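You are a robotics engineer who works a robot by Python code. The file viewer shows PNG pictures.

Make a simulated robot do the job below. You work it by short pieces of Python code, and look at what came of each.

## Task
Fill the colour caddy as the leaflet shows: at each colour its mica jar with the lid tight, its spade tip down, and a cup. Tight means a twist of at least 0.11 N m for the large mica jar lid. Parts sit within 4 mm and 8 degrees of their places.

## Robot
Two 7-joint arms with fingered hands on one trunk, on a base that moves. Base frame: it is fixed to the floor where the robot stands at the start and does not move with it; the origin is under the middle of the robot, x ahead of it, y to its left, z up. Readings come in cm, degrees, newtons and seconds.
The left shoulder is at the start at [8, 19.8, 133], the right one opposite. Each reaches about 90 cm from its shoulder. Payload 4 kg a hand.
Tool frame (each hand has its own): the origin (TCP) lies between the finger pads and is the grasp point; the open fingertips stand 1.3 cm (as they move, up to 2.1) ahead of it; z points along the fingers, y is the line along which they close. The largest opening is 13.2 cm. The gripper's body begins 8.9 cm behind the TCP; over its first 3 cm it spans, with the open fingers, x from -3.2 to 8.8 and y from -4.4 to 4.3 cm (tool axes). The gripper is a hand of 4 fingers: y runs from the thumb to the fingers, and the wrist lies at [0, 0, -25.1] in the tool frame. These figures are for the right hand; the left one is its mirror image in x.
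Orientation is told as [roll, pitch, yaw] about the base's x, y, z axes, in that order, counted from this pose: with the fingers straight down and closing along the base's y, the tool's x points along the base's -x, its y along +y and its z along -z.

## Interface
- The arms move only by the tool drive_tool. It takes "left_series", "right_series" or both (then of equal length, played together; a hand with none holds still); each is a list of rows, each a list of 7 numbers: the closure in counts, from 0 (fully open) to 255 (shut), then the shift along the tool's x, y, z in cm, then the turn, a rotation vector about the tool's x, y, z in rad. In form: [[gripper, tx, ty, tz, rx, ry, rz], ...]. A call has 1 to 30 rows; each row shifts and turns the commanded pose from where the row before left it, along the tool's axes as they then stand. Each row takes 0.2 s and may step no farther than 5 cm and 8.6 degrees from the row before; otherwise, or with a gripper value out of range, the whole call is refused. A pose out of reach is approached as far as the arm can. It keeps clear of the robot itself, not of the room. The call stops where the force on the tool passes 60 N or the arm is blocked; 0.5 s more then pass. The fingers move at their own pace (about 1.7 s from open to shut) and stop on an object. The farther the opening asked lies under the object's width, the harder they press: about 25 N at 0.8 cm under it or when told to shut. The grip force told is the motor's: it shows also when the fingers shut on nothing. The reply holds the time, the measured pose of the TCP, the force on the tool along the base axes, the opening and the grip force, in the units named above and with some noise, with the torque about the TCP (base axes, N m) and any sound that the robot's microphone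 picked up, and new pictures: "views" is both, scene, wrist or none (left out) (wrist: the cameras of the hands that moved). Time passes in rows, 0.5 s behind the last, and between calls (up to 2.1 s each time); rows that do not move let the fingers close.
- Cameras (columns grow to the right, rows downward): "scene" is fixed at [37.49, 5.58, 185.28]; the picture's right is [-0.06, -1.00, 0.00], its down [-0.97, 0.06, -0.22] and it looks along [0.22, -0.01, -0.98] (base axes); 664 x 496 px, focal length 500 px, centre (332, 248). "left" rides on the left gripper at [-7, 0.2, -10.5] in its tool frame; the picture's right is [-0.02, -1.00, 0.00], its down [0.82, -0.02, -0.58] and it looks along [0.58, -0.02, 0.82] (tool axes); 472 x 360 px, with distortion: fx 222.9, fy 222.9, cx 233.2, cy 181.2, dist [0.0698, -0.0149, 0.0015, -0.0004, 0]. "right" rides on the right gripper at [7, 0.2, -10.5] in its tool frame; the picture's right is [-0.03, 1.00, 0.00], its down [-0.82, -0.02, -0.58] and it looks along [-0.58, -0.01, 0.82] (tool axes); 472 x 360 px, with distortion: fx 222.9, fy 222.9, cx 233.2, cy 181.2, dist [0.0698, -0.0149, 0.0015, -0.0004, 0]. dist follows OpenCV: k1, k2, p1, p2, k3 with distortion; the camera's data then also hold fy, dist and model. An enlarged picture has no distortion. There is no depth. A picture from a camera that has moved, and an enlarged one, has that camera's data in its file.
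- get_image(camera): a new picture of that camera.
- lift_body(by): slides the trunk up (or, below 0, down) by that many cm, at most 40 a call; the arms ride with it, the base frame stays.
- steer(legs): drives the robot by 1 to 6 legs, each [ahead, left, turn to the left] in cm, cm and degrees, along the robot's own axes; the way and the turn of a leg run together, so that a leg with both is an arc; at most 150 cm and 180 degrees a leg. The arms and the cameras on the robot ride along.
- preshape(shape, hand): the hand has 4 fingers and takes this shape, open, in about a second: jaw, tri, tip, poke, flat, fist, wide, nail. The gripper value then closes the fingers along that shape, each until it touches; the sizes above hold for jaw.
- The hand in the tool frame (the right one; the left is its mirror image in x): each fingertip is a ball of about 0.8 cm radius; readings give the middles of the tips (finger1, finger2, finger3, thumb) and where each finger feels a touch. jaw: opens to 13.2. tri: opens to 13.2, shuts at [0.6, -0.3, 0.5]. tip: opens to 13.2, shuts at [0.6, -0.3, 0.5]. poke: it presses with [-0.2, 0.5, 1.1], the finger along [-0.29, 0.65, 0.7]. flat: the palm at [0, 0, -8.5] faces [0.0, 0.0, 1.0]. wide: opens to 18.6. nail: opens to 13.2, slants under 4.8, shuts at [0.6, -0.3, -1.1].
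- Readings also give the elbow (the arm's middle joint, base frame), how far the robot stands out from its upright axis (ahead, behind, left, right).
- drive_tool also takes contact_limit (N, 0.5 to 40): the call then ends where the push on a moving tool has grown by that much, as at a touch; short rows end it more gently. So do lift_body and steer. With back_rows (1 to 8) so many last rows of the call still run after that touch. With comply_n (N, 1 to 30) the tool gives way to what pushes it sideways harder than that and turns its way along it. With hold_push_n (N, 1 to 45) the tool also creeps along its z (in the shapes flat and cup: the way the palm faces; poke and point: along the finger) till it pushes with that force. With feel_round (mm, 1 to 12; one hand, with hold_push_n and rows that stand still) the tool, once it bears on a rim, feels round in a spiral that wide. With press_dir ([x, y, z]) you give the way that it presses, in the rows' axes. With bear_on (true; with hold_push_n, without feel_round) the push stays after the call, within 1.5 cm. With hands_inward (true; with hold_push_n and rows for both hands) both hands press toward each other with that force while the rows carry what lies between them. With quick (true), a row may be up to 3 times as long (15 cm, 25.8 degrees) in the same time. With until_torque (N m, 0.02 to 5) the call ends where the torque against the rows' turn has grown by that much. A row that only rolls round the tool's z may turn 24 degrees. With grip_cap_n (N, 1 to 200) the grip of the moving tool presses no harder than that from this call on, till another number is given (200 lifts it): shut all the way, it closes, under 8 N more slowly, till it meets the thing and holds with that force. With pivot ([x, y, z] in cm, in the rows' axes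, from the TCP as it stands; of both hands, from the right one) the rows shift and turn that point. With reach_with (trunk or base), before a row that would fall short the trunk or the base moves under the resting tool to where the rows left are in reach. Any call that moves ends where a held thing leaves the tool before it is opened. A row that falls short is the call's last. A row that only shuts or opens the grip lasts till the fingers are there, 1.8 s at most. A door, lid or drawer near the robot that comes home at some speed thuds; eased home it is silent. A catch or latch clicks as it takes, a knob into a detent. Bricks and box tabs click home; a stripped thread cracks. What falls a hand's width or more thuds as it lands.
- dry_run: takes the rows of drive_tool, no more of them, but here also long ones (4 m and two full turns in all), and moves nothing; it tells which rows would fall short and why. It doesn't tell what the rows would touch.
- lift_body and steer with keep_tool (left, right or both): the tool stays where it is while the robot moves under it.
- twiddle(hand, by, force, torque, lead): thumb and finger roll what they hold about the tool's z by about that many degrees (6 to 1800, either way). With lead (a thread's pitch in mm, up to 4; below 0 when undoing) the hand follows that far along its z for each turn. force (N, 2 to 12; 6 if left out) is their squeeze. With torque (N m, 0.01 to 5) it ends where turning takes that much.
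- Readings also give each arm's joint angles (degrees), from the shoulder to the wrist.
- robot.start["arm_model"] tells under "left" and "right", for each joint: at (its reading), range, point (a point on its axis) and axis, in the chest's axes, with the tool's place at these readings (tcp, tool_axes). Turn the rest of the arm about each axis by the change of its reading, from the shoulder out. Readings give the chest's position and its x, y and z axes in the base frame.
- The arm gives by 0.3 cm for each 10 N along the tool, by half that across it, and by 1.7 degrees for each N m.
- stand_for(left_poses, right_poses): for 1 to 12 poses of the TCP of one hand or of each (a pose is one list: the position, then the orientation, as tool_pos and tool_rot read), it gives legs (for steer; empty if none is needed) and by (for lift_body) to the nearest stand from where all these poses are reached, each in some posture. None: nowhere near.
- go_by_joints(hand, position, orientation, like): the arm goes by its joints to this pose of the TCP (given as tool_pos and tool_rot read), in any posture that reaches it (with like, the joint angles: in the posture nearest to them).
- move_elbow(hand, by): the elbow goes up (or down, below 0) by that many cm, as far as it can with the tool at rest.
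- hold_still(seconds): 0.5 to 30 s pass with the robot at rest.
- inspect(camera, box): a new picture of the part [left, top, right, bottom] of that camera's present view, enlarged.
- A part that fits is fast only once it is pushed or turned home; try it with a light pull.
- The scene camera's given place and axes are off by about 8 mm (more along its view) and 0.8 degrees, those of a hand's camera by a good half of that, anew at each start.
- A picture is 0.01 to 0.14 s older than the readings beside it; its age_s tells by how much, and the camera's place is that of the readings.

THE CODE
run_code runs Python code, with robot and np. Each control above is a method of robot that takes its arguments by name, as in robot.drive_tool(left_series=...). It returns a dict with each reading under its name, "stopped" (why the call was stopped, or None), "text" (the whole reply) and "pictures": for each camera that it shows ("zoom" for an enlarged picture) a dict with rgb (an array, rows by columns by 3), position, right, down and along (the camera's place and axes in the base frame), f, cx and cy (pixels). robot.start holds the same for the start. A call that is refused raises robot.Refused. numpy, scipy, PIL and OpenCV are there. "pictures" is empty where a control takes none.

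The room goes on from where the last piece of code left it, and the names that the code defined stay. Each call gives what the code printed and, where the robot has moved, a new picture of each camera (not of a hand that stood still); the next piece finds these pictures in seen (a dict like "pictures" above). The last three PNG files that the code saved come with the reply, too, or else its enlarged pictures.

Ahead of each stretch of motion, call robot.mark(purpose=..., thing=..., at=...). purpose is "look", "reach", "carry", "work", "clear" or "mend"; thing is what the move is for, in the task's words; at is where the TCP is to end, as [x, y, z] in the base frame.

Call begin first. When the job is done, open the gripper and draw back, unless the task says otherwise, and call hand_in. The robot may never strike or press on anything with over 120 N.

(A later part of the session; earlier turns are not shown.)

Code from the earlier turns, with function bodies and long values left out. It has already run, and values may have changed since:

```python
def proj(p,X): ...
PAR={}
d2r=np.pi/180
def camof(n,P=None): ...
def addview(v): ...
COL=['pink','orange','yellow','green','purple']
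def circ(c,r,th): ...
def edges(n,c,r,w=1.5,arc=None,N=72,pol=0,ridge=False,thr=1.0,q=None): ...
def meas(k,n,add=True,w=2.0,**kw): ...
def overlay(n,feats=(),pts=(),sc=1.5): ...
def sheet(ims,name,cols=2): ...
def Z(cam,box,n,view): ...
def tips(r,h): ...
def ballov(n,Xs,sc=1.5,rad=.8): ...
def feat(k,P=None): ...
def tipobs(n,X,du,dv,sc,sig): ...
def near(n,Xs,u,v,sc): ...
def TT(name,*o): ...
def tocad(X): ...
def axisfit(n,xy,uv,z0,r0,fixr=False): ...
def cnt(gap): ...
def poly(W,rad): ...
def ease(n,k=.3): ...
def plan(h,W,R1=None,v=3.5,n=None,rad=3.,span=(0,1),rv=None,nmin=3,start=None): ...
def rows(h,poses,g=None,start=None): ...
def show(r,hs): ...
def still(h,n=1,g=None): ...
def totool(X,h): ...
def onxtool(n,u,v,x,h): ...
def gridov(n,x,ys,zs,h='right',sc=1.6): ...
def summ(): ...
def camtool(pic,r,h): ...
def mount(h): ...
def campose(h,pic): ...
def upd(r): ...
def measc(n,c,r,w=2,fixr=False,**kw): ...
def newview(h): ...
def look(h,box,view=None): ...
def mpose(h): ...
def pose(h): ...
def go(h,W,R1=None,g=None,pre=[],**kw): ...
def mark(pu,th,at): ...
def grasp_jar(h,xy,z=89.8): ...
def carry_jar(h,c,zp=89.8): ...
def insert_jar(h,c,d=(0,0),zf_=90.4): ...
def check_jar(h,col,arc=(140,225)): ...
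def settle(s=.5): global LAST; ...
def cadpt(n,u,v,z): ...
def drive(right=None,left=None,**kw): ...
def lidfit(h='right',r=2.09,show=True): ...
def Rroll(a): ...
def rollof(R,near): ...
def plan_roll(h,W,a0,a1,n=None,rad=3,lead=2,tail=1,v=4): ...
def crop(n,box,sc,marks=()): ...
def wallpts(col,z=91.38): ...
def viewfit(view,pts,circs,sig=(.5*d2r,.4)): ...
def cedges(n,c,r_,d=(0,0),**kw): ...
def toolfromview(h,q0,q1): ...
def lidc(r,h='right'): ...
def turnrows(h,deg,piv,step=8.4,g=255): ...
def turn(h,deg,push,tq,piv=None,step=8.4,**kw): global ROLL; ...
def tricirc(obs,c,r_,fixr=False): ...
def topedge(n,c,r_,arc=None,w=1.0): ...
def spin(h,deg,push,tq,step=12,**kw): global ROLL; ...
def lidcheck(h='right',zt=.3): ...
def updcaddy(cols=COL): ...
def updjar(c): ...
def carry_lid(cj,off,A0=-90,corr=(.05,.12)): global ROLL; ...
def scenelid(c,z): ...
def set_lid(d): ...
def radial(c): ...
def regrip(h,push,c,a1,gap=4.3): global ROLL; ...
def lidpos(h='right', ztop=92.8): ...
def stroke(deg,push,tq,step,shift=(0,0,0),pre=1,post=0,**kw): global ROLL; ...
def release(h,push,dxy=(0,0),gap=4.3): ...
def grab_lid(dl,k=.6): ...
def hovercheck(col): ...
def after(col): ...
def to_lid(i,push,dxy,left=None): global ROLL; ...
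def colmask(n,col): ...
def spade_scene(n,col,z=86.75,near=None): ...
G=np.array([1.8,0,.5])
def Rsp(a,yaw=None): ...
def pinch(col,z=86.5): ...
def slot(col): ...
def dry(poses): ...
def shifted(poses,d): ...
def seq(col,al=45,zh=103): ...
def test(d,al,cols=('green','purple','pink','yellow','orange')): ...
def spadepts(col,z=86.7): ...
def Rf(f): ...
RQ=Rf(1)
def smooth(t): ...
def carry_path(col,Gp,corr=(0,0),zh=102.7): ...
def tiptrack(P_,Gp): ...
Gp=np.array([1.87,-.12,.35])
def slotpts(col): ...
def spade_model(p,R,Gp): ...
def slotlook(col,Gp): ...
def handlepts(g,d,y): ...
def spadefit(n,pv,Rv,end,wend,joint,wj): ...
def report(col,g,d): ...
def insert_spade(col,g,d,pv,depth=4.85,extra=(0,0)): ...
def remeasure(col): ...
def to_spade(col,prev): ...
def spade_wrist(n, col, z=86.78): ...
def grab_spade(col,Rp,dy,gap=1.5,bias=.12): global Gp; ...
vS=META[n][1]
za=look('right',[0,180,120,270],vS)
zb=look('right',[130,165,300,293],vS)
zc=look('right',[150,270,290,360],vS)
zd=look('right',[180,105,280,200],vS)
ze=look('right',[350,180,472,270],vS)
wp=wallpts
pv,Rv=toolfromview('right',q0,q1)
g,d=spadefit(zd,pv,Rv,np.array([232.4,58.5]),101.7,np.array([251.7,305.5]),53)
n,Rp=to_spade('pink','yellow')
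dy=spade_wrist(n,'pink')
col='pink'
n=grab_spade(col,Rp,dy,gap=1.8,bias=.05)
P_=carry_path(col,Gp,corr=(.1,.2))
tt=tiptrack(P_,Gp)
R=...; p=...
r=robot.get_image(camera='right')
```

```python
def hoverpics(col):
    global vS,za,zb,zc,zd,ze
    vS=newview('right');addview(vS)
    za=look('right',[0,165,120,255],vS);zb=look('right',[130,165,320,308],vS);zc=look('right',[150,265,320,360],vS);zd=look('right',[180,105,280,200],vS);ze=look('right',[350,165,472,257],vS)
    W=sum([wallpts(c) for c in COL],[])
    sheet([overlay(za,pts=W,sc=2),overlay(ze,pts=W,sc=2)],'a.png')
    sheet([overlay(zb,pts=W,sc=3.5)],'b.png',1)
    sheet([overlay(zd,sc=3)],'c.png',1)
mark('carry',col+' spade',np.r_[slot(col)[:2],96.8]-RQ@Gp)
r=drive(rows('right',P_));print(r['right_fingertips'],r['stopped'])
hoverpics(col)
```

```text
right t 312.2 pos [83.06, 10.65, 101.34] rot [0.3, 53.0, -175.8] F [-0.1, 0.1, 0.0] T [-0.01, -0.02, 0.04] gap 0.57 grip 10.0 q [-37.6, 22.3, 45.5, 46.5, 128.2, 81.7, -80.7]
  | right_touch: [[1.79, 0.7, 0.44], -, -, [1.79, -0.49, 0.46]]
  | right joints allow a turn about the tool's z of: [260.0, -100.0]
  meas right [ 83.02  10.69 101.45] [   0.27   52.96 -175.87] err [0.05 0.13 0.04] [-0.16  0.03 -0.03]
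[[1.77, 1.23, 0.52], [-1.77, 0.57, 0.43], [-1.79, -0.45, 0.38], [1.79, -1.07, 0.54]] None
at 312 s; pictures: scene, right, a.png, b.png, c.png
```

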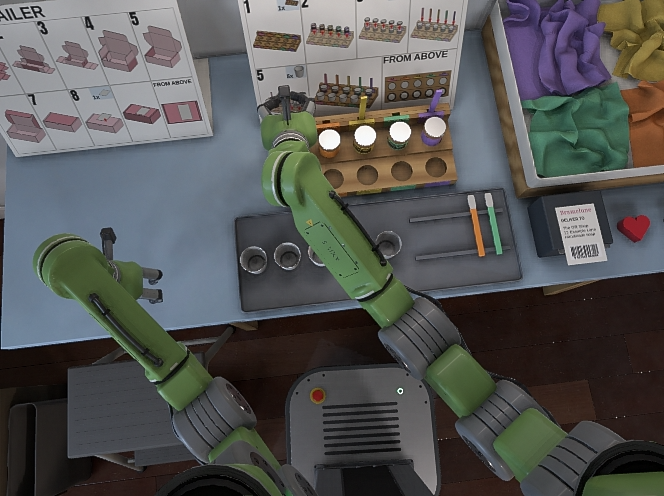

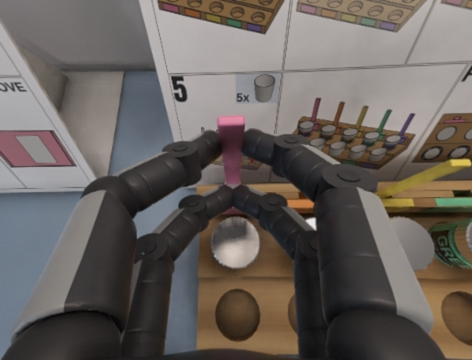

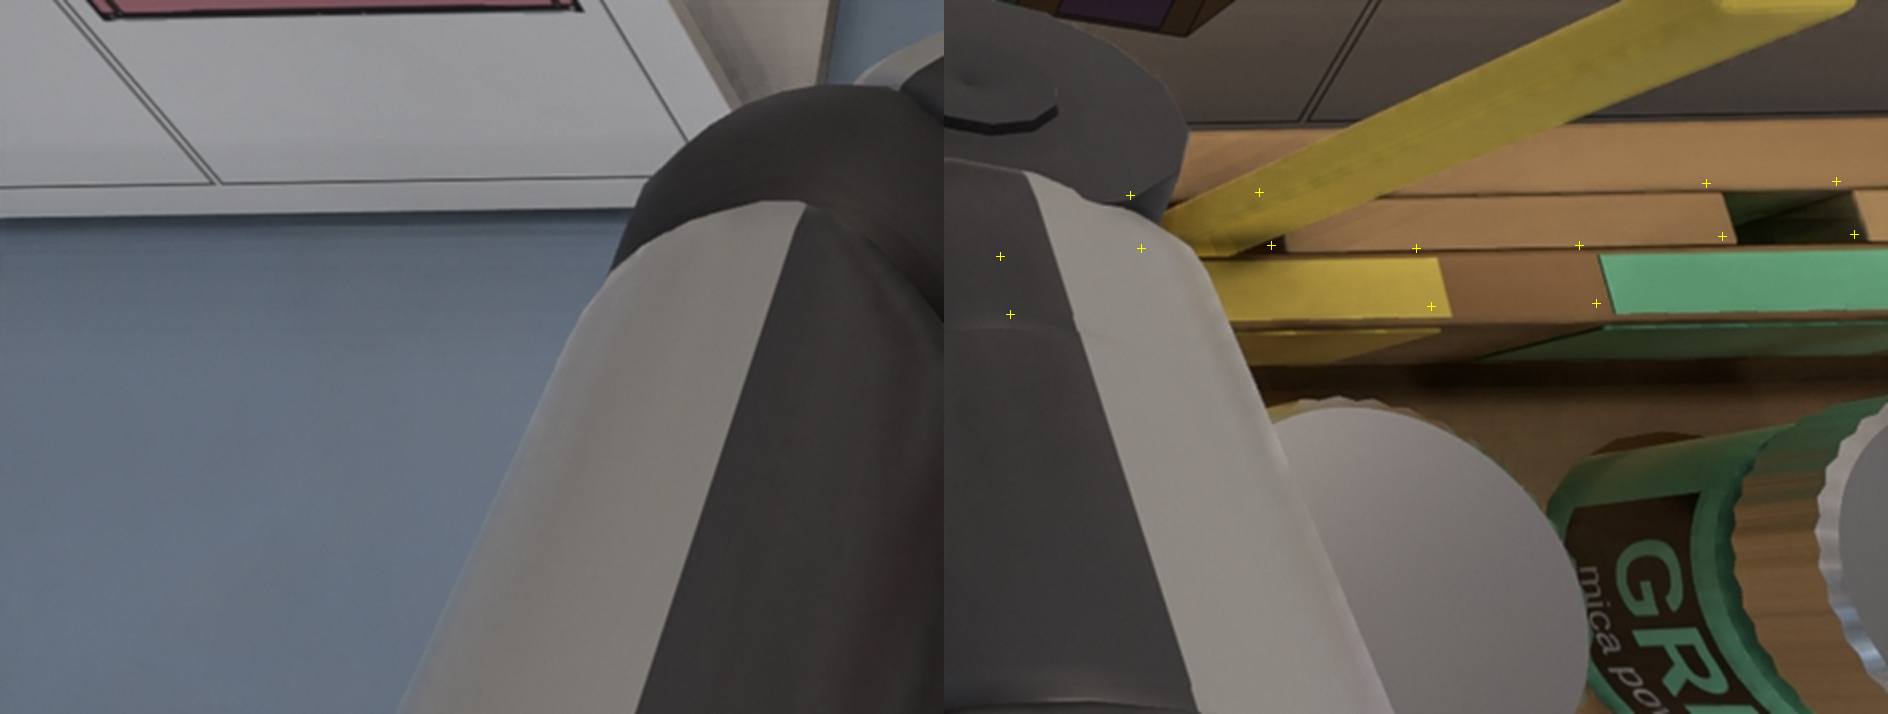

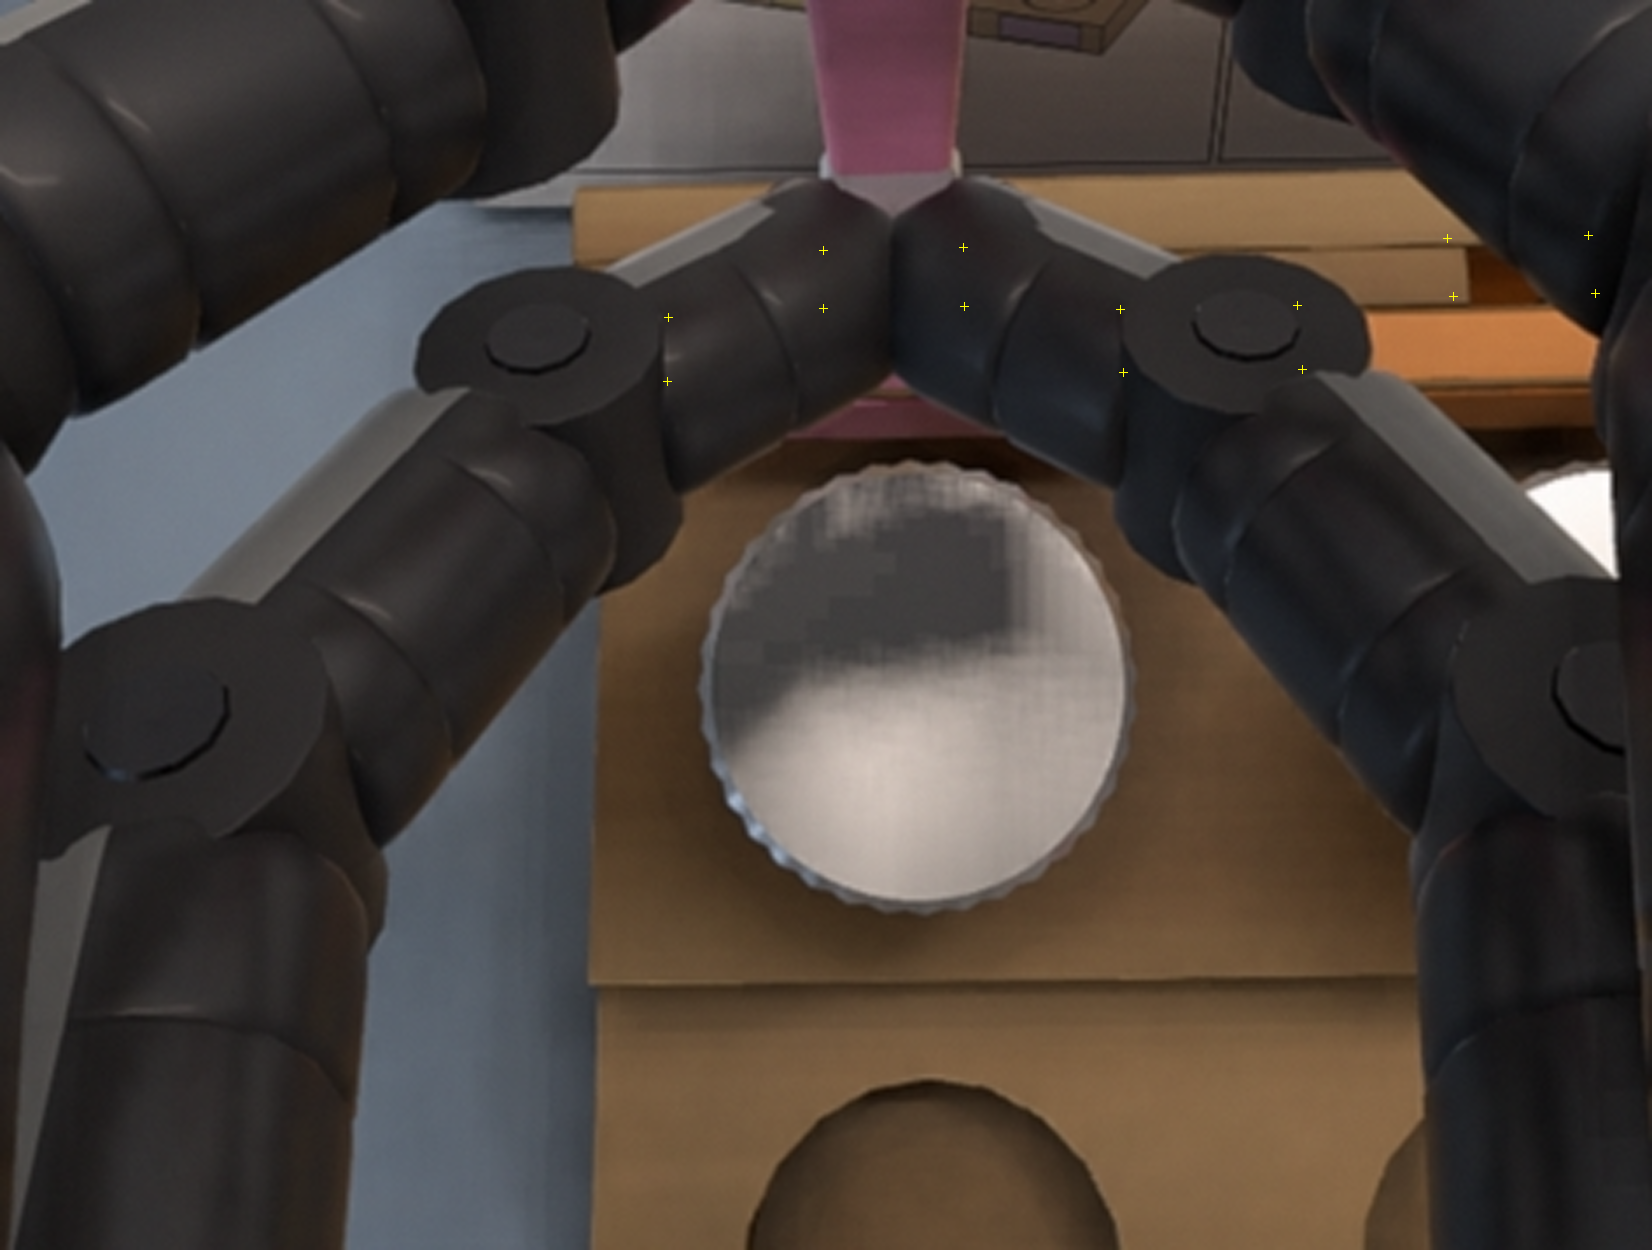

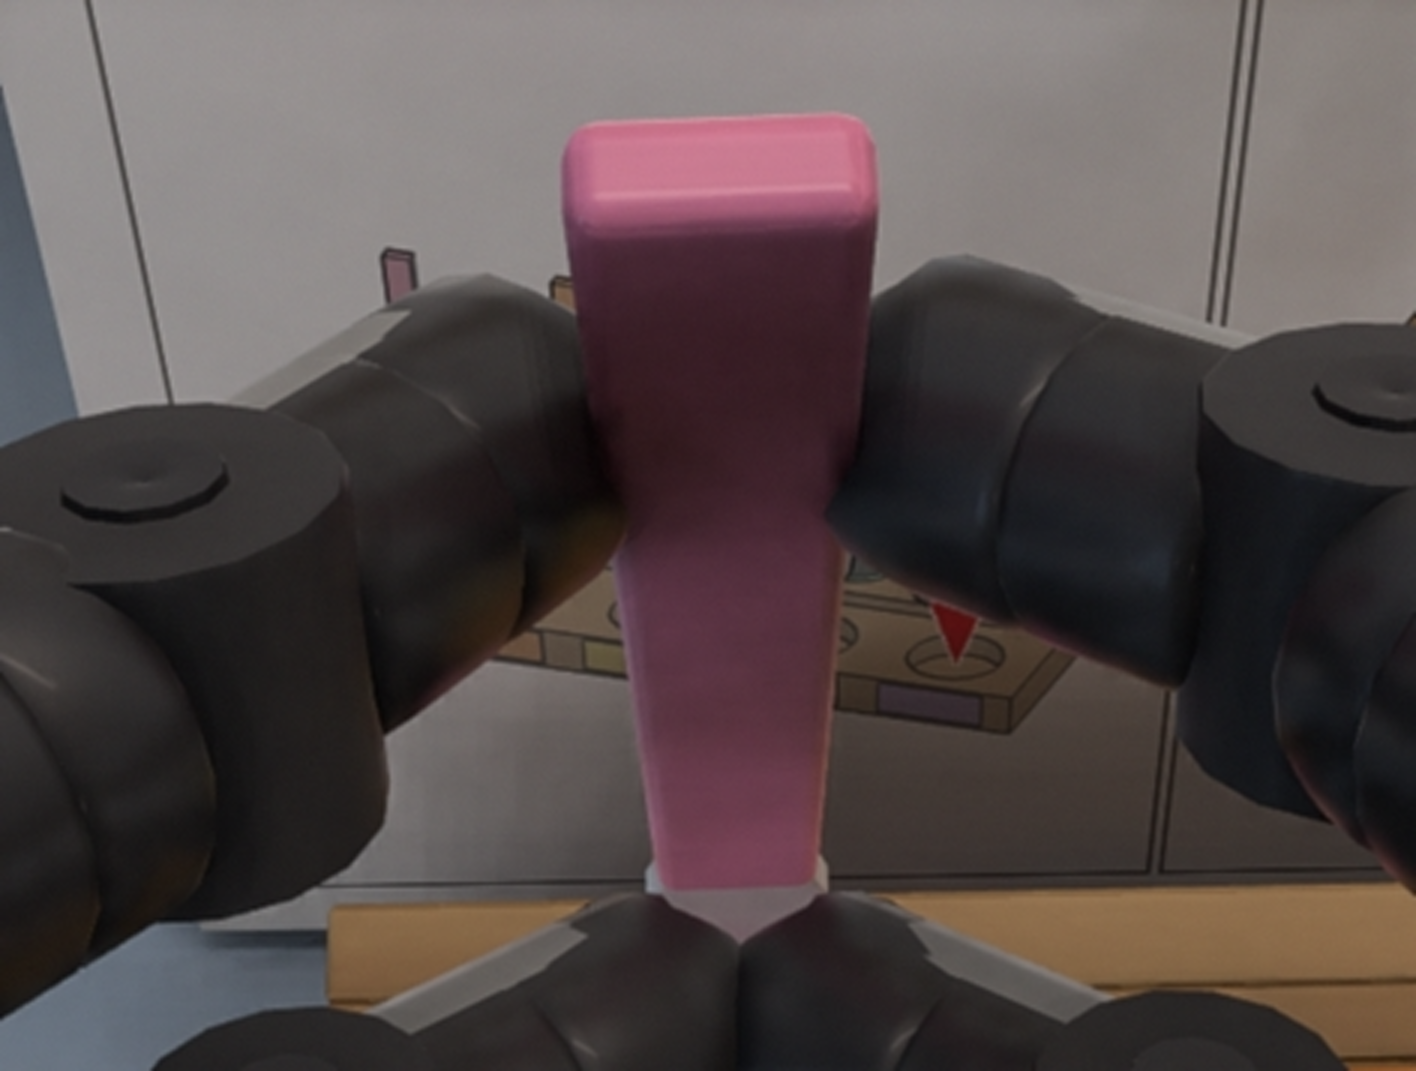

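```python
def hoverfit(col,pts,end,wend,joint,wj):
    global pv,Rv,g,d
    PAR['v_'+vS]=np.zeros(6);q0=camof(zd)
    viewfit(vS,pts,[],sig=(.3*d2r,.3))
    c_,r_=feat('hf_'+col);uv=edges(zc,c_,r_,w=2,pol=1);print(len(uv))
    viewfit(vS,pts,[(zc,c_,r_,uv)],sig=(.3*d2r,.3))
    q1=camof(zd);pv,Rv=toolfromview('right',q0,q1);print(pv,pv-mpose('right')[0])
    print([np.round(proj(camof(n_),X)[0]-[u,v],1).tolist() for n_,X,u,v in pts])
    g,d=spadefit(zd,pv,Rv,np.array(end)/3,wend/3,np.array(joint)/3,wj/3);report(col,g,d)
E=lambda c,i,u,v:(ze,wp(c)[i],(u-944)/2,v/2)
A_=lambda c,i,u,v:(za,wp(c)[i],u/2,v/2)
B_=lambda c,i,u,v:(zb,wp(c)[i],u/3.5,v/3.5)
pts=[E('yellow',1,1451,317),E('yellow',3,1437,258),E('green',0,1615,314),E('green',2,1599,255),E('green',4,1737,244),E('green',6,1721,193),E('green',7,1852,190),B_('orange',4,1470,303),B_('orange',6,1465,246)]
hoverfit(col,pts,(720,171),316,(738.5,887),163)
```

```text
view [ 0.07  0.1  -0.11] [-0.24 -0.05  0.06] cost 2.7612825686928812
72
view [ 0.16  0.11 -0.01] [-0.25 -0.05  0.04] cost 3.5067834904659243
[ 83.1   10.92 101.44] [ 0.08  0.23 -0.01]
[[-0.9, -0.8], [-1.4, -0.4], [-0.5, -0.9], [-0.9, -0.4], [1.4, 0.9], [1.1, -0.1], [0.7, 0.1], [0.6, 1.1], [0.3, 0.6]]
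spade in hand [-0.09  0.14  0.06] [3.09 1.16] res [-0.09 -0.06 -0.02  0.05  0.72 -0.54]
tip - slot [0.62 0.19 0.84] joint - slot [0.45 0.14 3.86] lean (a,b) deg [3.21 0.88]
at 312 s; pictures: none, as the robot has not moved
```

```python
mark('carry',col+' spade',mpose('right')[0]-[0,0,5.6])
r=insert_spade(col,g,d,pv)
n2=look('right',[130,105,340,265])
sheet([overlay(n2,sc=2)],'a.png',1)
```

```text
right t 315.2 pos [83.0, 10.57, 97.32] rot [1.3, 49.8, -175.0] F [1.3, -0.4, 0.2] T [0.0, 0.0, 0.0] gap 0.6 grip 9.6 q [-37.3, 22.9, 42.6, 44.5, 129.7, 80.4, -79.5]
STOPPED: stopped in row 11 (right hand): the force on the tool changed by as much as was asked; the commanded pose now lies on the row's line, as far along as the tool got
  | right_touch: [[1.78, 0.75, 0.38], -, -, [1.76, -0.53, 0.36]]
  | right joints allow a turn about the tool's z of: [250.0, -100.0]
  | stopped in row 11 (right hand): the force on the tool changed by as much as was asked; the commanded pose now lies on the row's line, as far along as the tool got
  meas right [82.93 10.63 97.38] [   1.32   49.67 -175.05] err [0.05 0.09 0.  ] [ 0.07  0.11 -0.02]
went down 4.044691127296758 of 5.686855120733767 [[1.77, 1.23, 0.52], [-1.77, 0.57, 0.43], [-1.79, -0.45, 0.38], [1.77, -1.06, 0.36]]
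at 315 s; pictures: scene, right, a.png
```

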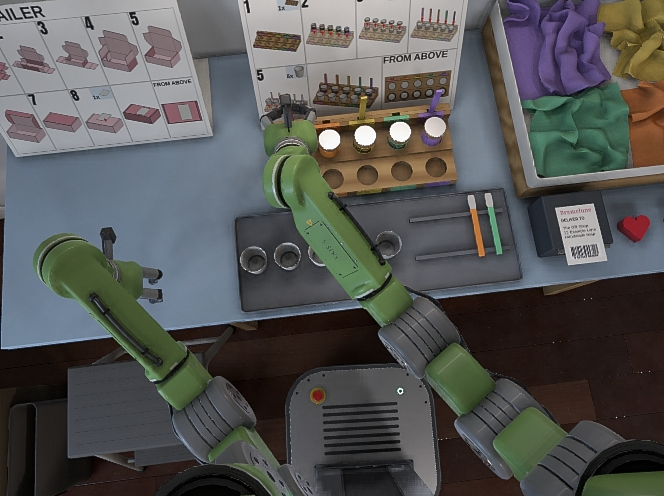

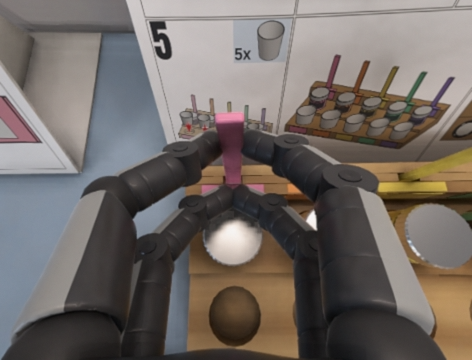

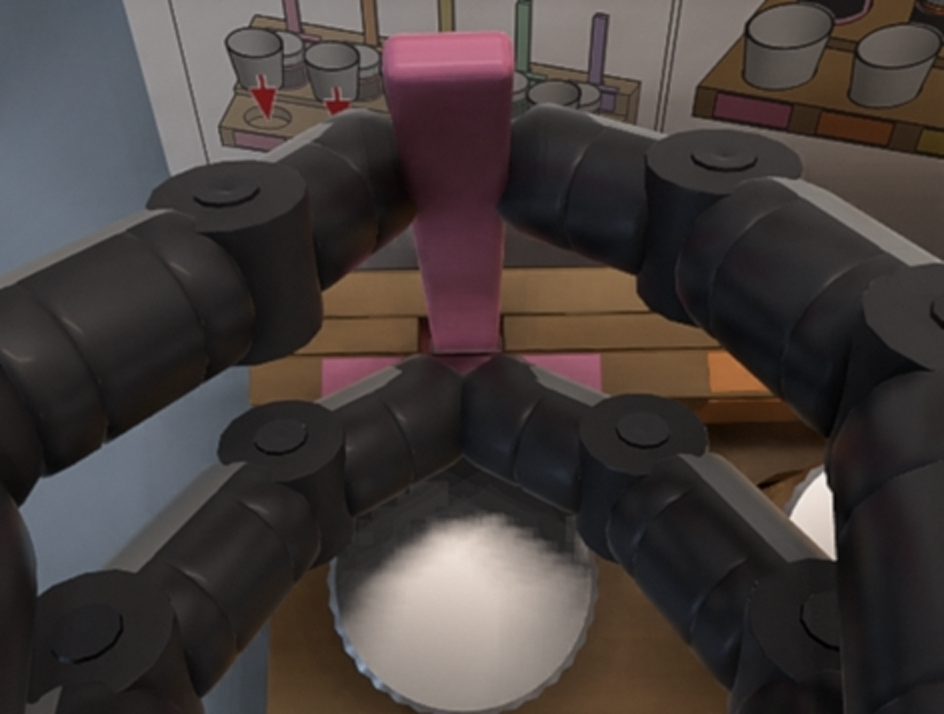

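```python
vS=newview('right');addview(vS)
zz=look('right',[208,165,260,204],vS);zd=look('right',[180,105,280,200],vS);zc=look('right',[150,265,320,360],vS);zb=look('right',[130,165,320,308],vS);ze=look('right',[350,165,472,257],vS)
W=sum([wallpts(c) for c in COL],[])
sheet([overlay(zz,pts=W,sc=3)],'a.png',1);sheet([overlay(zd,sc=3)],'b.png',1)
```

```text
at 315 s; pictures: a.png, b.png
```

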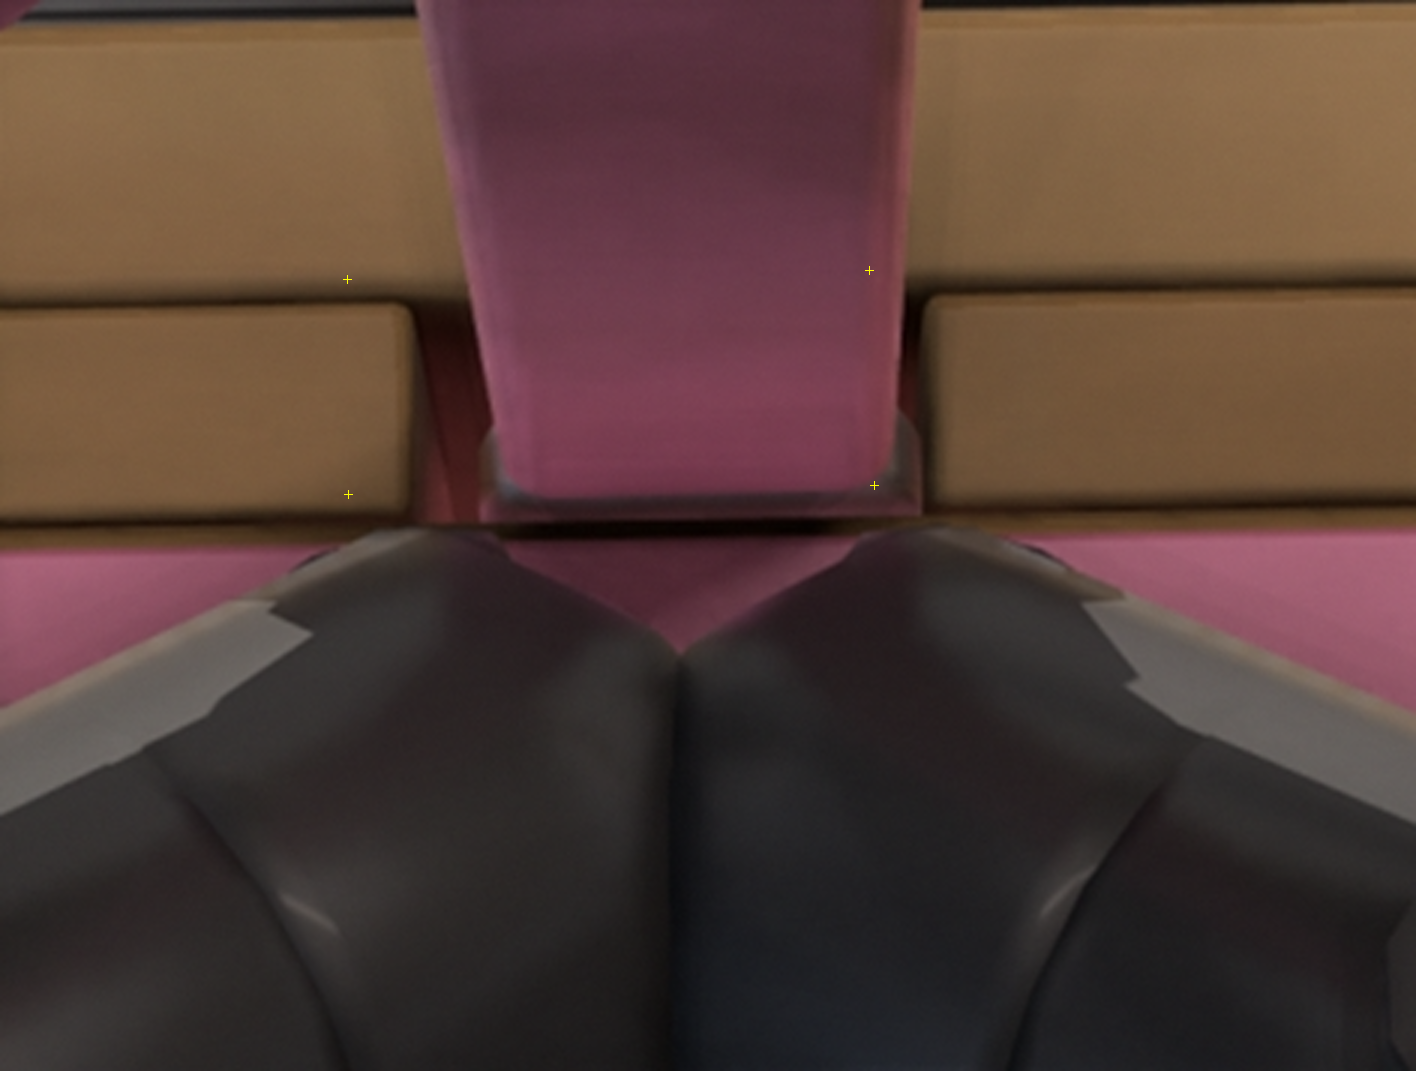

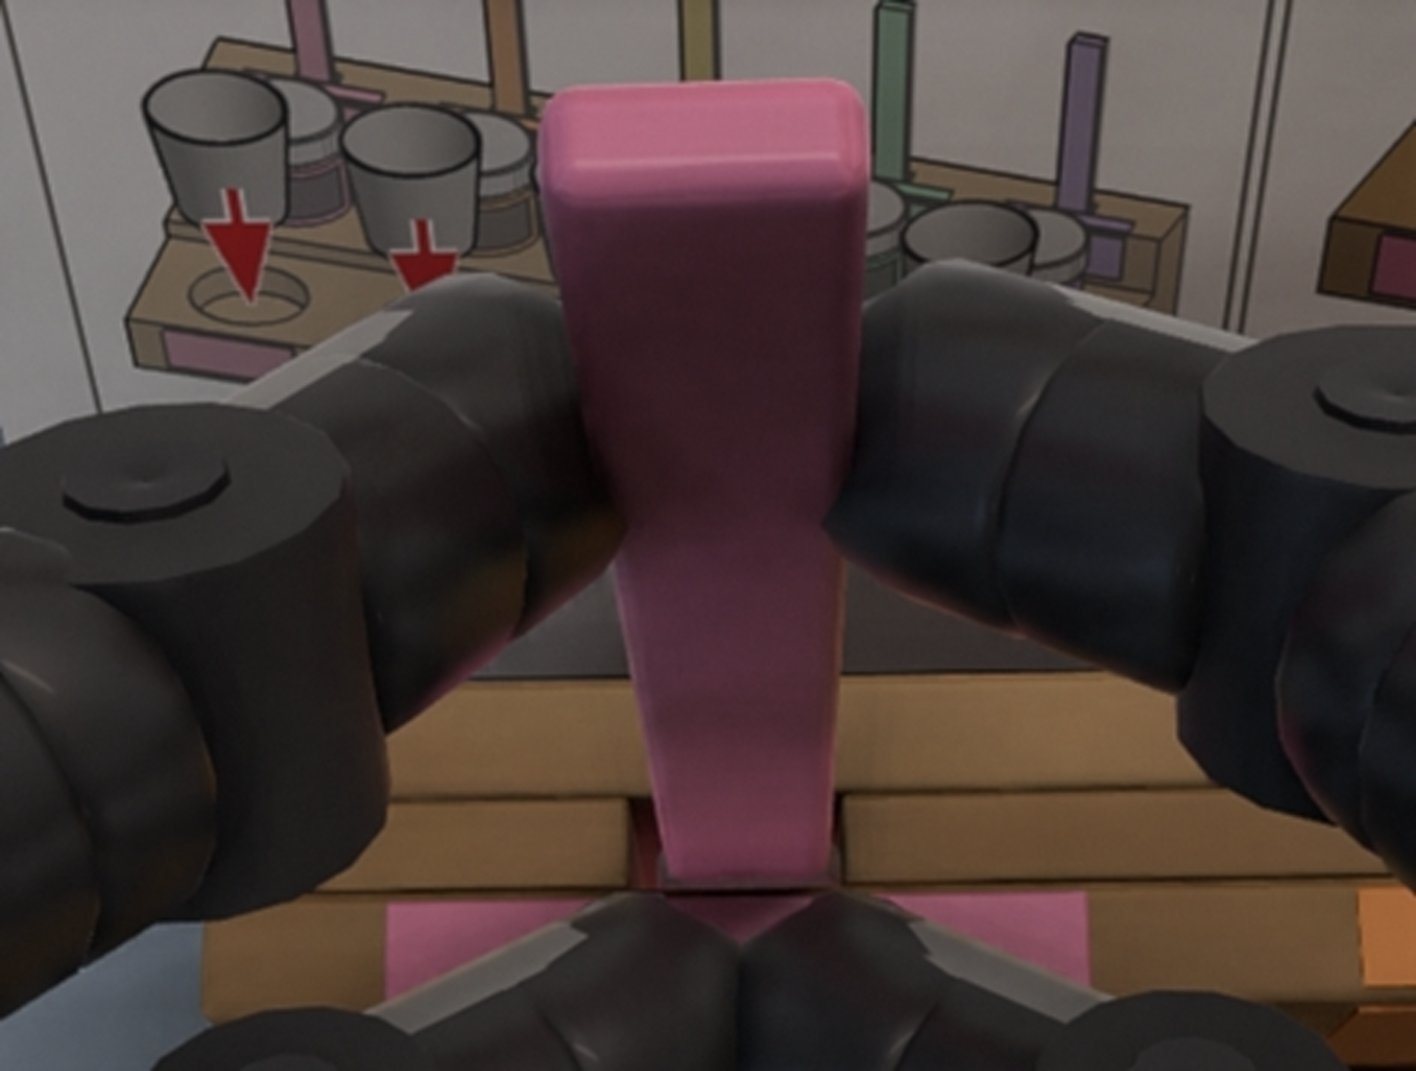

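```python
D_=lambda c,i,u,v:(zd,wp(c)[i],u/3,v/3)
Z_=lambda c,i,u,v:(zz,wp(c)[i],u/3,v/3)
pts=[D_('pink',2,388,904),D_('pink',3,1087,892),D_('orange',2,1358,889),Z_('pink',4,412,522),Z_('pink',5,927,511),Z_('pink',6,414,299),Z_('pink',7,924,291)]
hoverfit(col,pts,(703,141),326,(747,877),166)
sheet([overlay(ze,pts=W,sc=2),overlay(zc,feats=['hf_pink','hf_orange'],sc=2)],'a.png')
```

```text
view [ 0.02 -0.05 -0.08] [-0.17 -0.08 -0.07] cost 1.2490502125475
72
view [ 0.12 -0.04 -0.08] [-0.17 -0.05 -0.02] cost 1.86440969593417
[82.99 10.81 97.42] [0.06 0.18 0.04]
[[-0.5, -0.5], [-0.1, -0.2], [0.7, -0.7], [-1.5, -0.1], [1.9, 0.8], [-2.4, 2.4], [1.2, 2.3]]
spade in hand [ 0.05  0.12 -0.01] [3.11 0.45] res [-0.07 -0.02 -0.02  0.06 -0.17 -0.84]
tip - slot [ 0.01 -0.1  -3.13] joint - slot [ 0.01 -0.08 -0.11] lean (a,b) deg [-0.1  -0.39]
at 315 s; pictures: a.png
```

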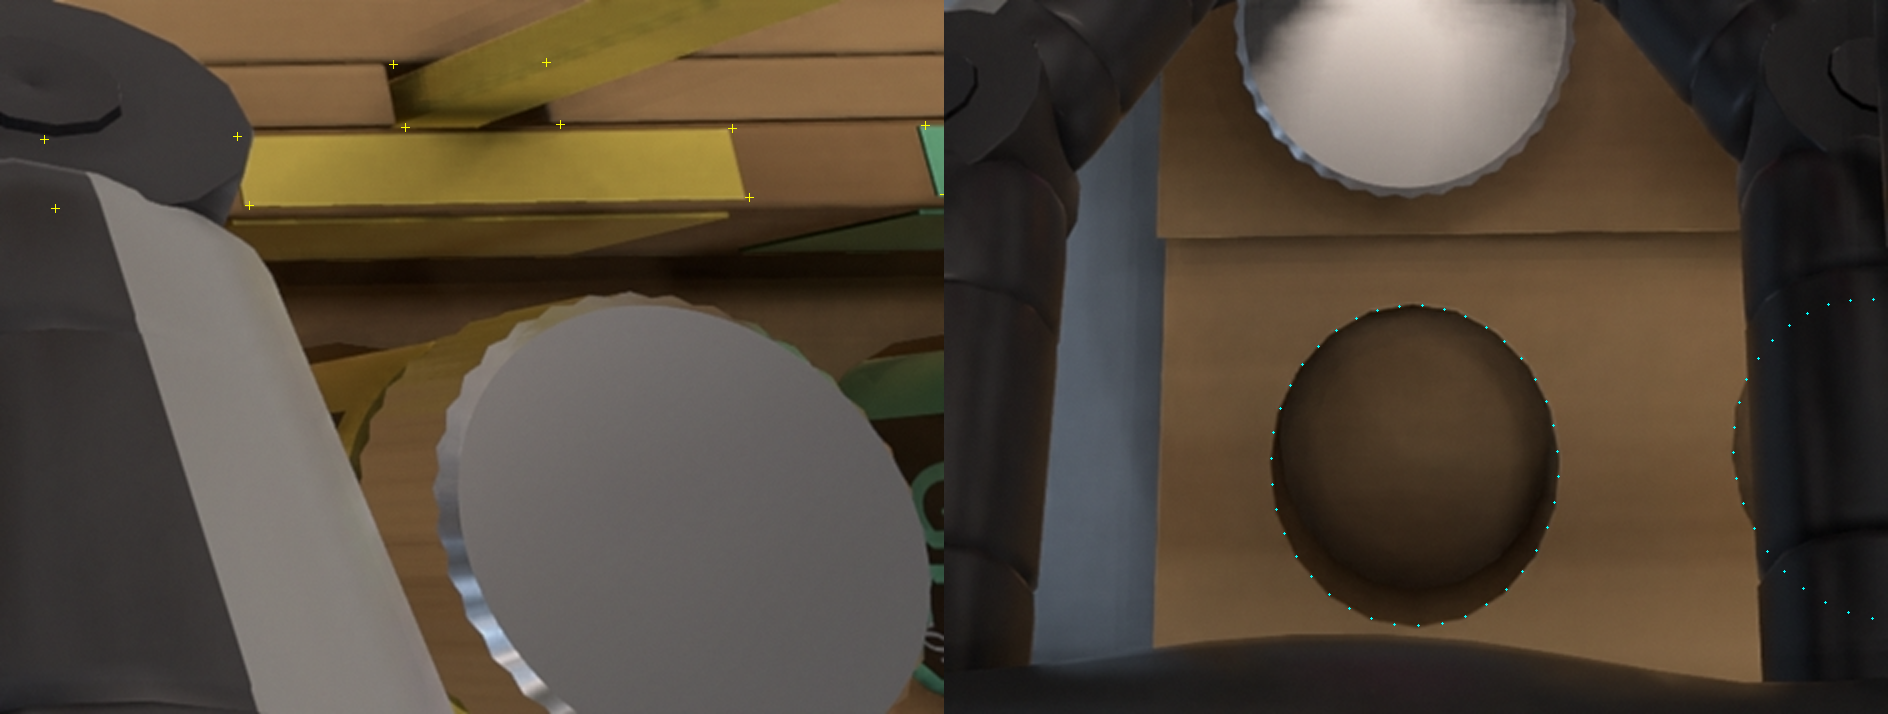

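```python
p,R=pose('right')
mark('carry',col+' spade',p+[.1,.06,-1.8])
P_=[(p+[.1,.06,0],R)]+[(p+[.1,.06,-1.8*e],R) for e in [.1,.28,.52,.78,1]]
r=drive(rows('right',P_),contact_limit=2.5,gain=0);print(r['right_fingertips'])
n2=look('right',[180,105,280,200])
sheet([overlay(n2,sc=2)],'a.png',1)
```

```text
right t 316.7 pos [83.0, 10.63, 97.19] rot [1.3, 49.9, -175.0] F [0.8, -0.3, 1.4] T [0.04, -0.02, -0.01] gap 0.61 grip 10.3 q [-37.3, 23.1, 42.1, 44.3, 129.8, 79.8, -79.0]
STOPPED: stopped in row 5 (right hand): the force on the tool changed by as much as was asked; the commanded pose now lies on the row's line, as far along as the tool got
  | right_touch: [[1.81, 0.77, 0.42], -, -, [1.87, -0.44, 0.36]]
  | right joints allow a turn about the tool's z of: [250.0, -100.0]
  | stopped in row 5 (right hand): the force on the tool changed by as much as was asked; the commanded pose now lies on the row's line, as far along as the tool got
  meas right [83.04 10.75 97.09] [   1.25   49.72 -175.11] err [ 0.06  0.15 -0.  ] [ 0.12  0.06 -0.04]
[[1.77, 1.23, 0.52], [-1.77, 0.57, 0.43], [-1.79, -0.45, 0.38], [1.9, -0.98, 0.36]]
at 317 s; pictures: scene, right, a.png
```

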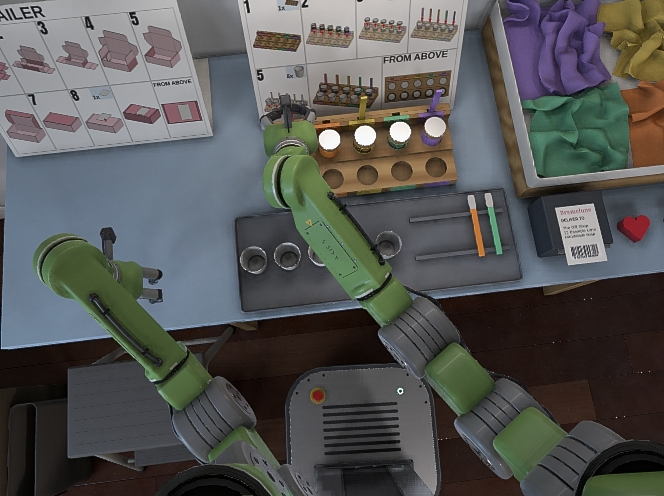

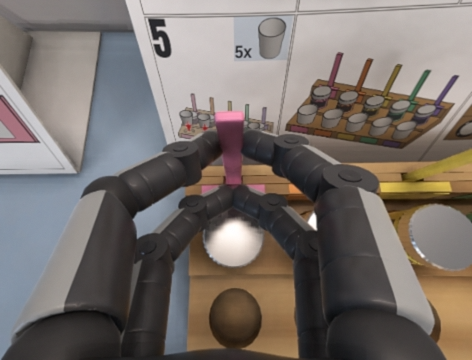

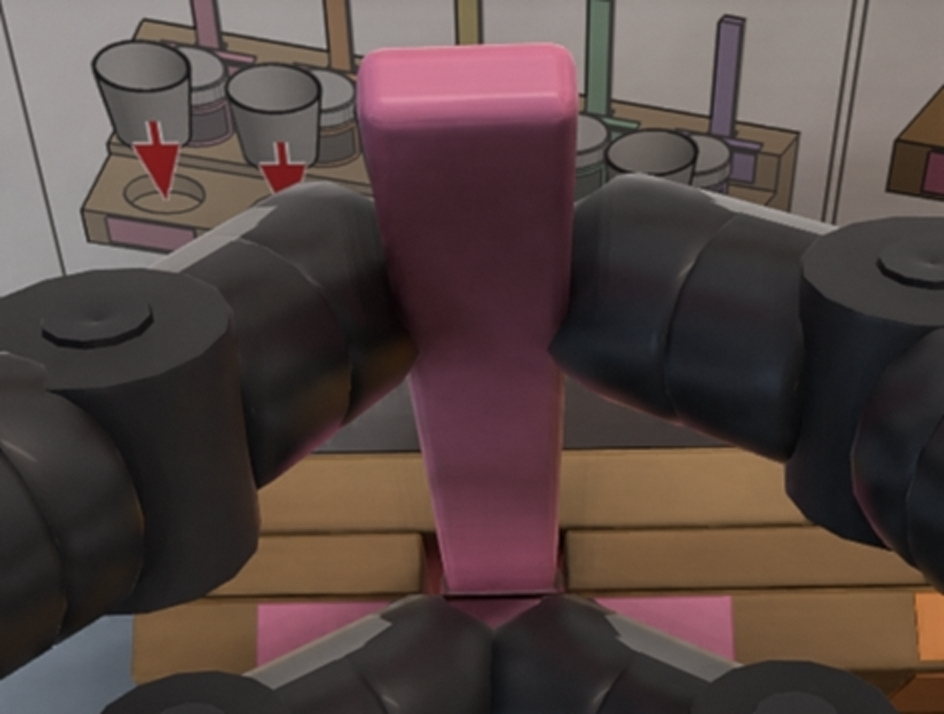

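```python
vS=newview('right');addview(vS);zz0=zz
zz=look('right',[208,165,260,204],vS);zd=look('right',[180,105,280,200],vS)
sheet([overlay(zz,sc=3)],'a.png',1)
u,w=proj(camof('s0'),slot(col)+[0,0,2])[0];s=look('scene',[u-30,w-25,u+30,w+20])
u,w=proj(camof('s0'),slot(col)+[0,0,2])[0]
l=look('left',[0,0,472,360])
sheet([overlay(s,sc=1.4),overlay(l,sc=2)],'b.png')
```

```text
at 317 s; pictures: a.png, b.png
```

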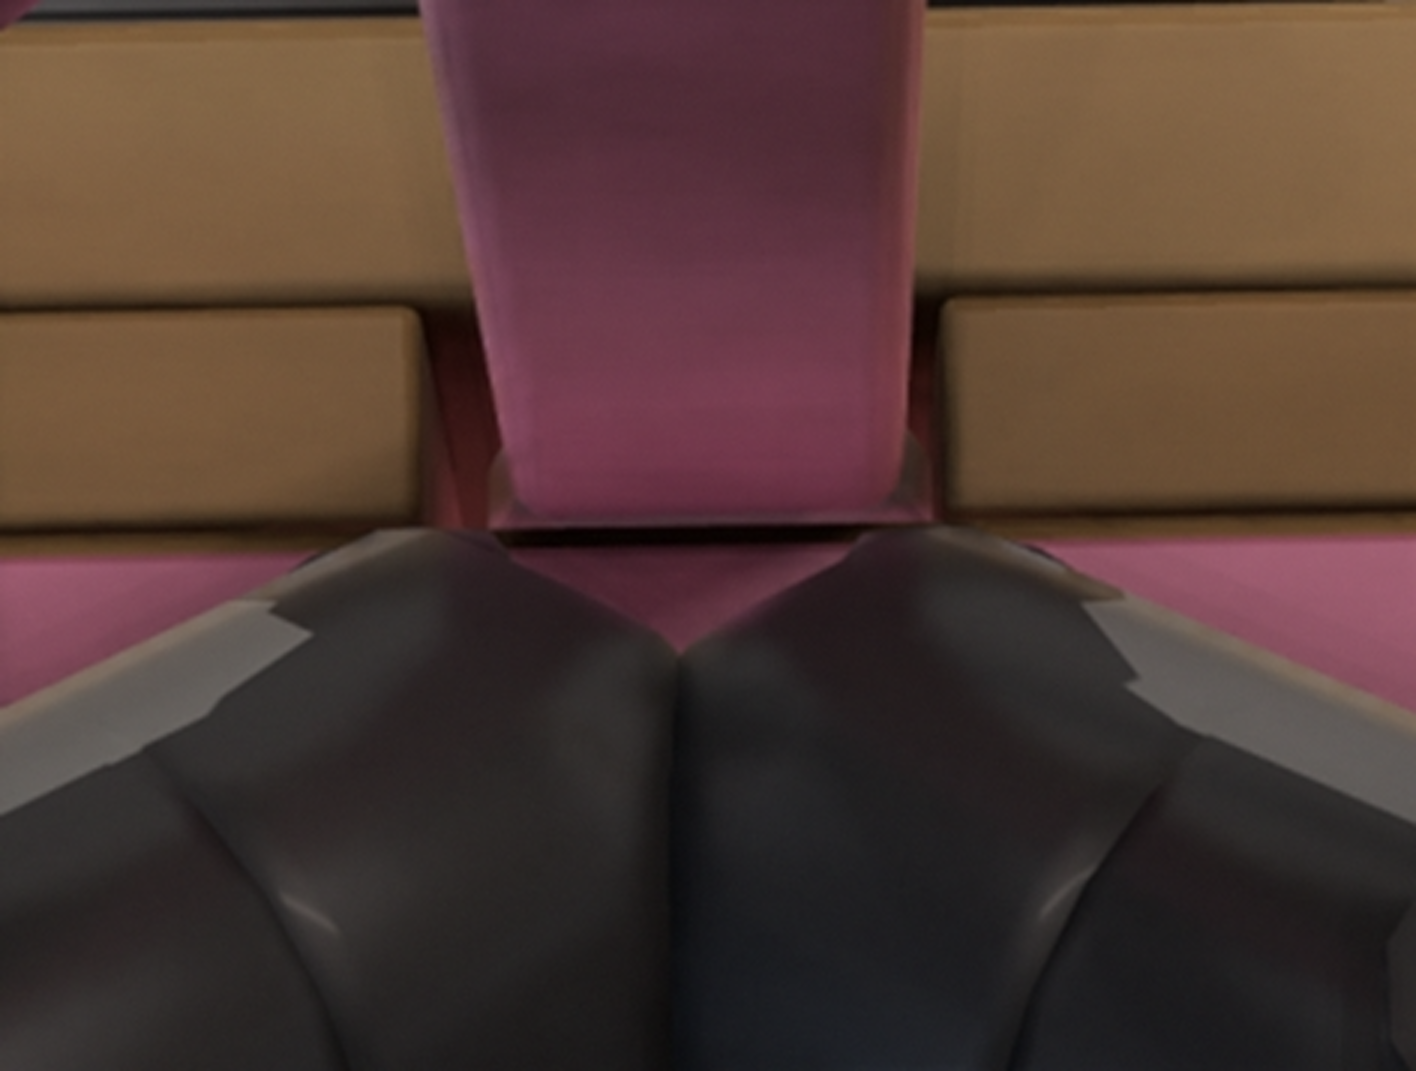

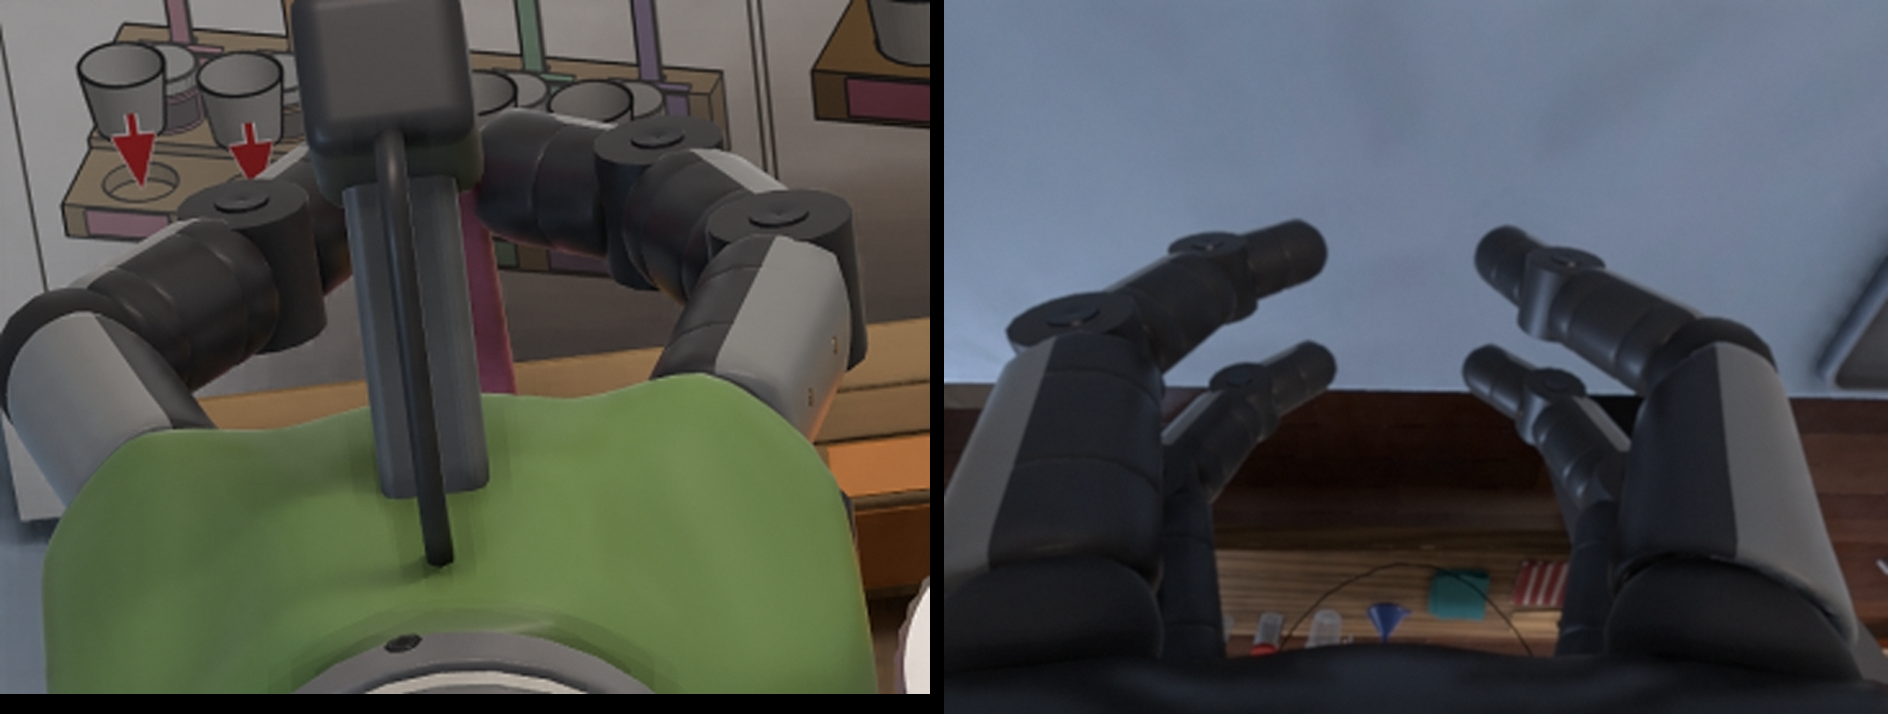

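```python
p,R=pose('right')
mark('mend',col+' spade',p+[.1,.02,.4])
r=drive(rows('right',[(p+[.03,0,.3],R),(p+[.1,.02,.4],R)]),gain=0)
vS=newview('right');addview(vS)
zz=look('right',[208,165,260,204],vS);zd=look('right',[180,105,280,200],vS)
sheet([overlay(zz,sc=3)],'a.png',1);sheet([overlay(zd,sc=3)],'b.png',1)
```

```text
right t 317.4 pos [83.03, 10.62, 97.49] rot [1.3, 49.8, -175.0] F [0.9, -0.3, -1.0] T [-0.03, -0.01, -0.02] gap 0.61 grip 10.2 q [-37.2, 23.4, 42.3, 44.2, 129.8, 80.2, -79.5]
  | right_touch: [[1.77, 0.68, 0.4], -, -, [1.8, -0.51, 0.4]]
  | right joints allow a turn about the tool's z of: [250.0, -100.0]
  meas right [83.07 10.57 97.41] [   1.3    49.68 -175.04] err [-0.02 -0.05 -0.08] [ 0.08  0.1  -0.  ]
at 317 s; pictures: scene, right, a.png, b.png
```

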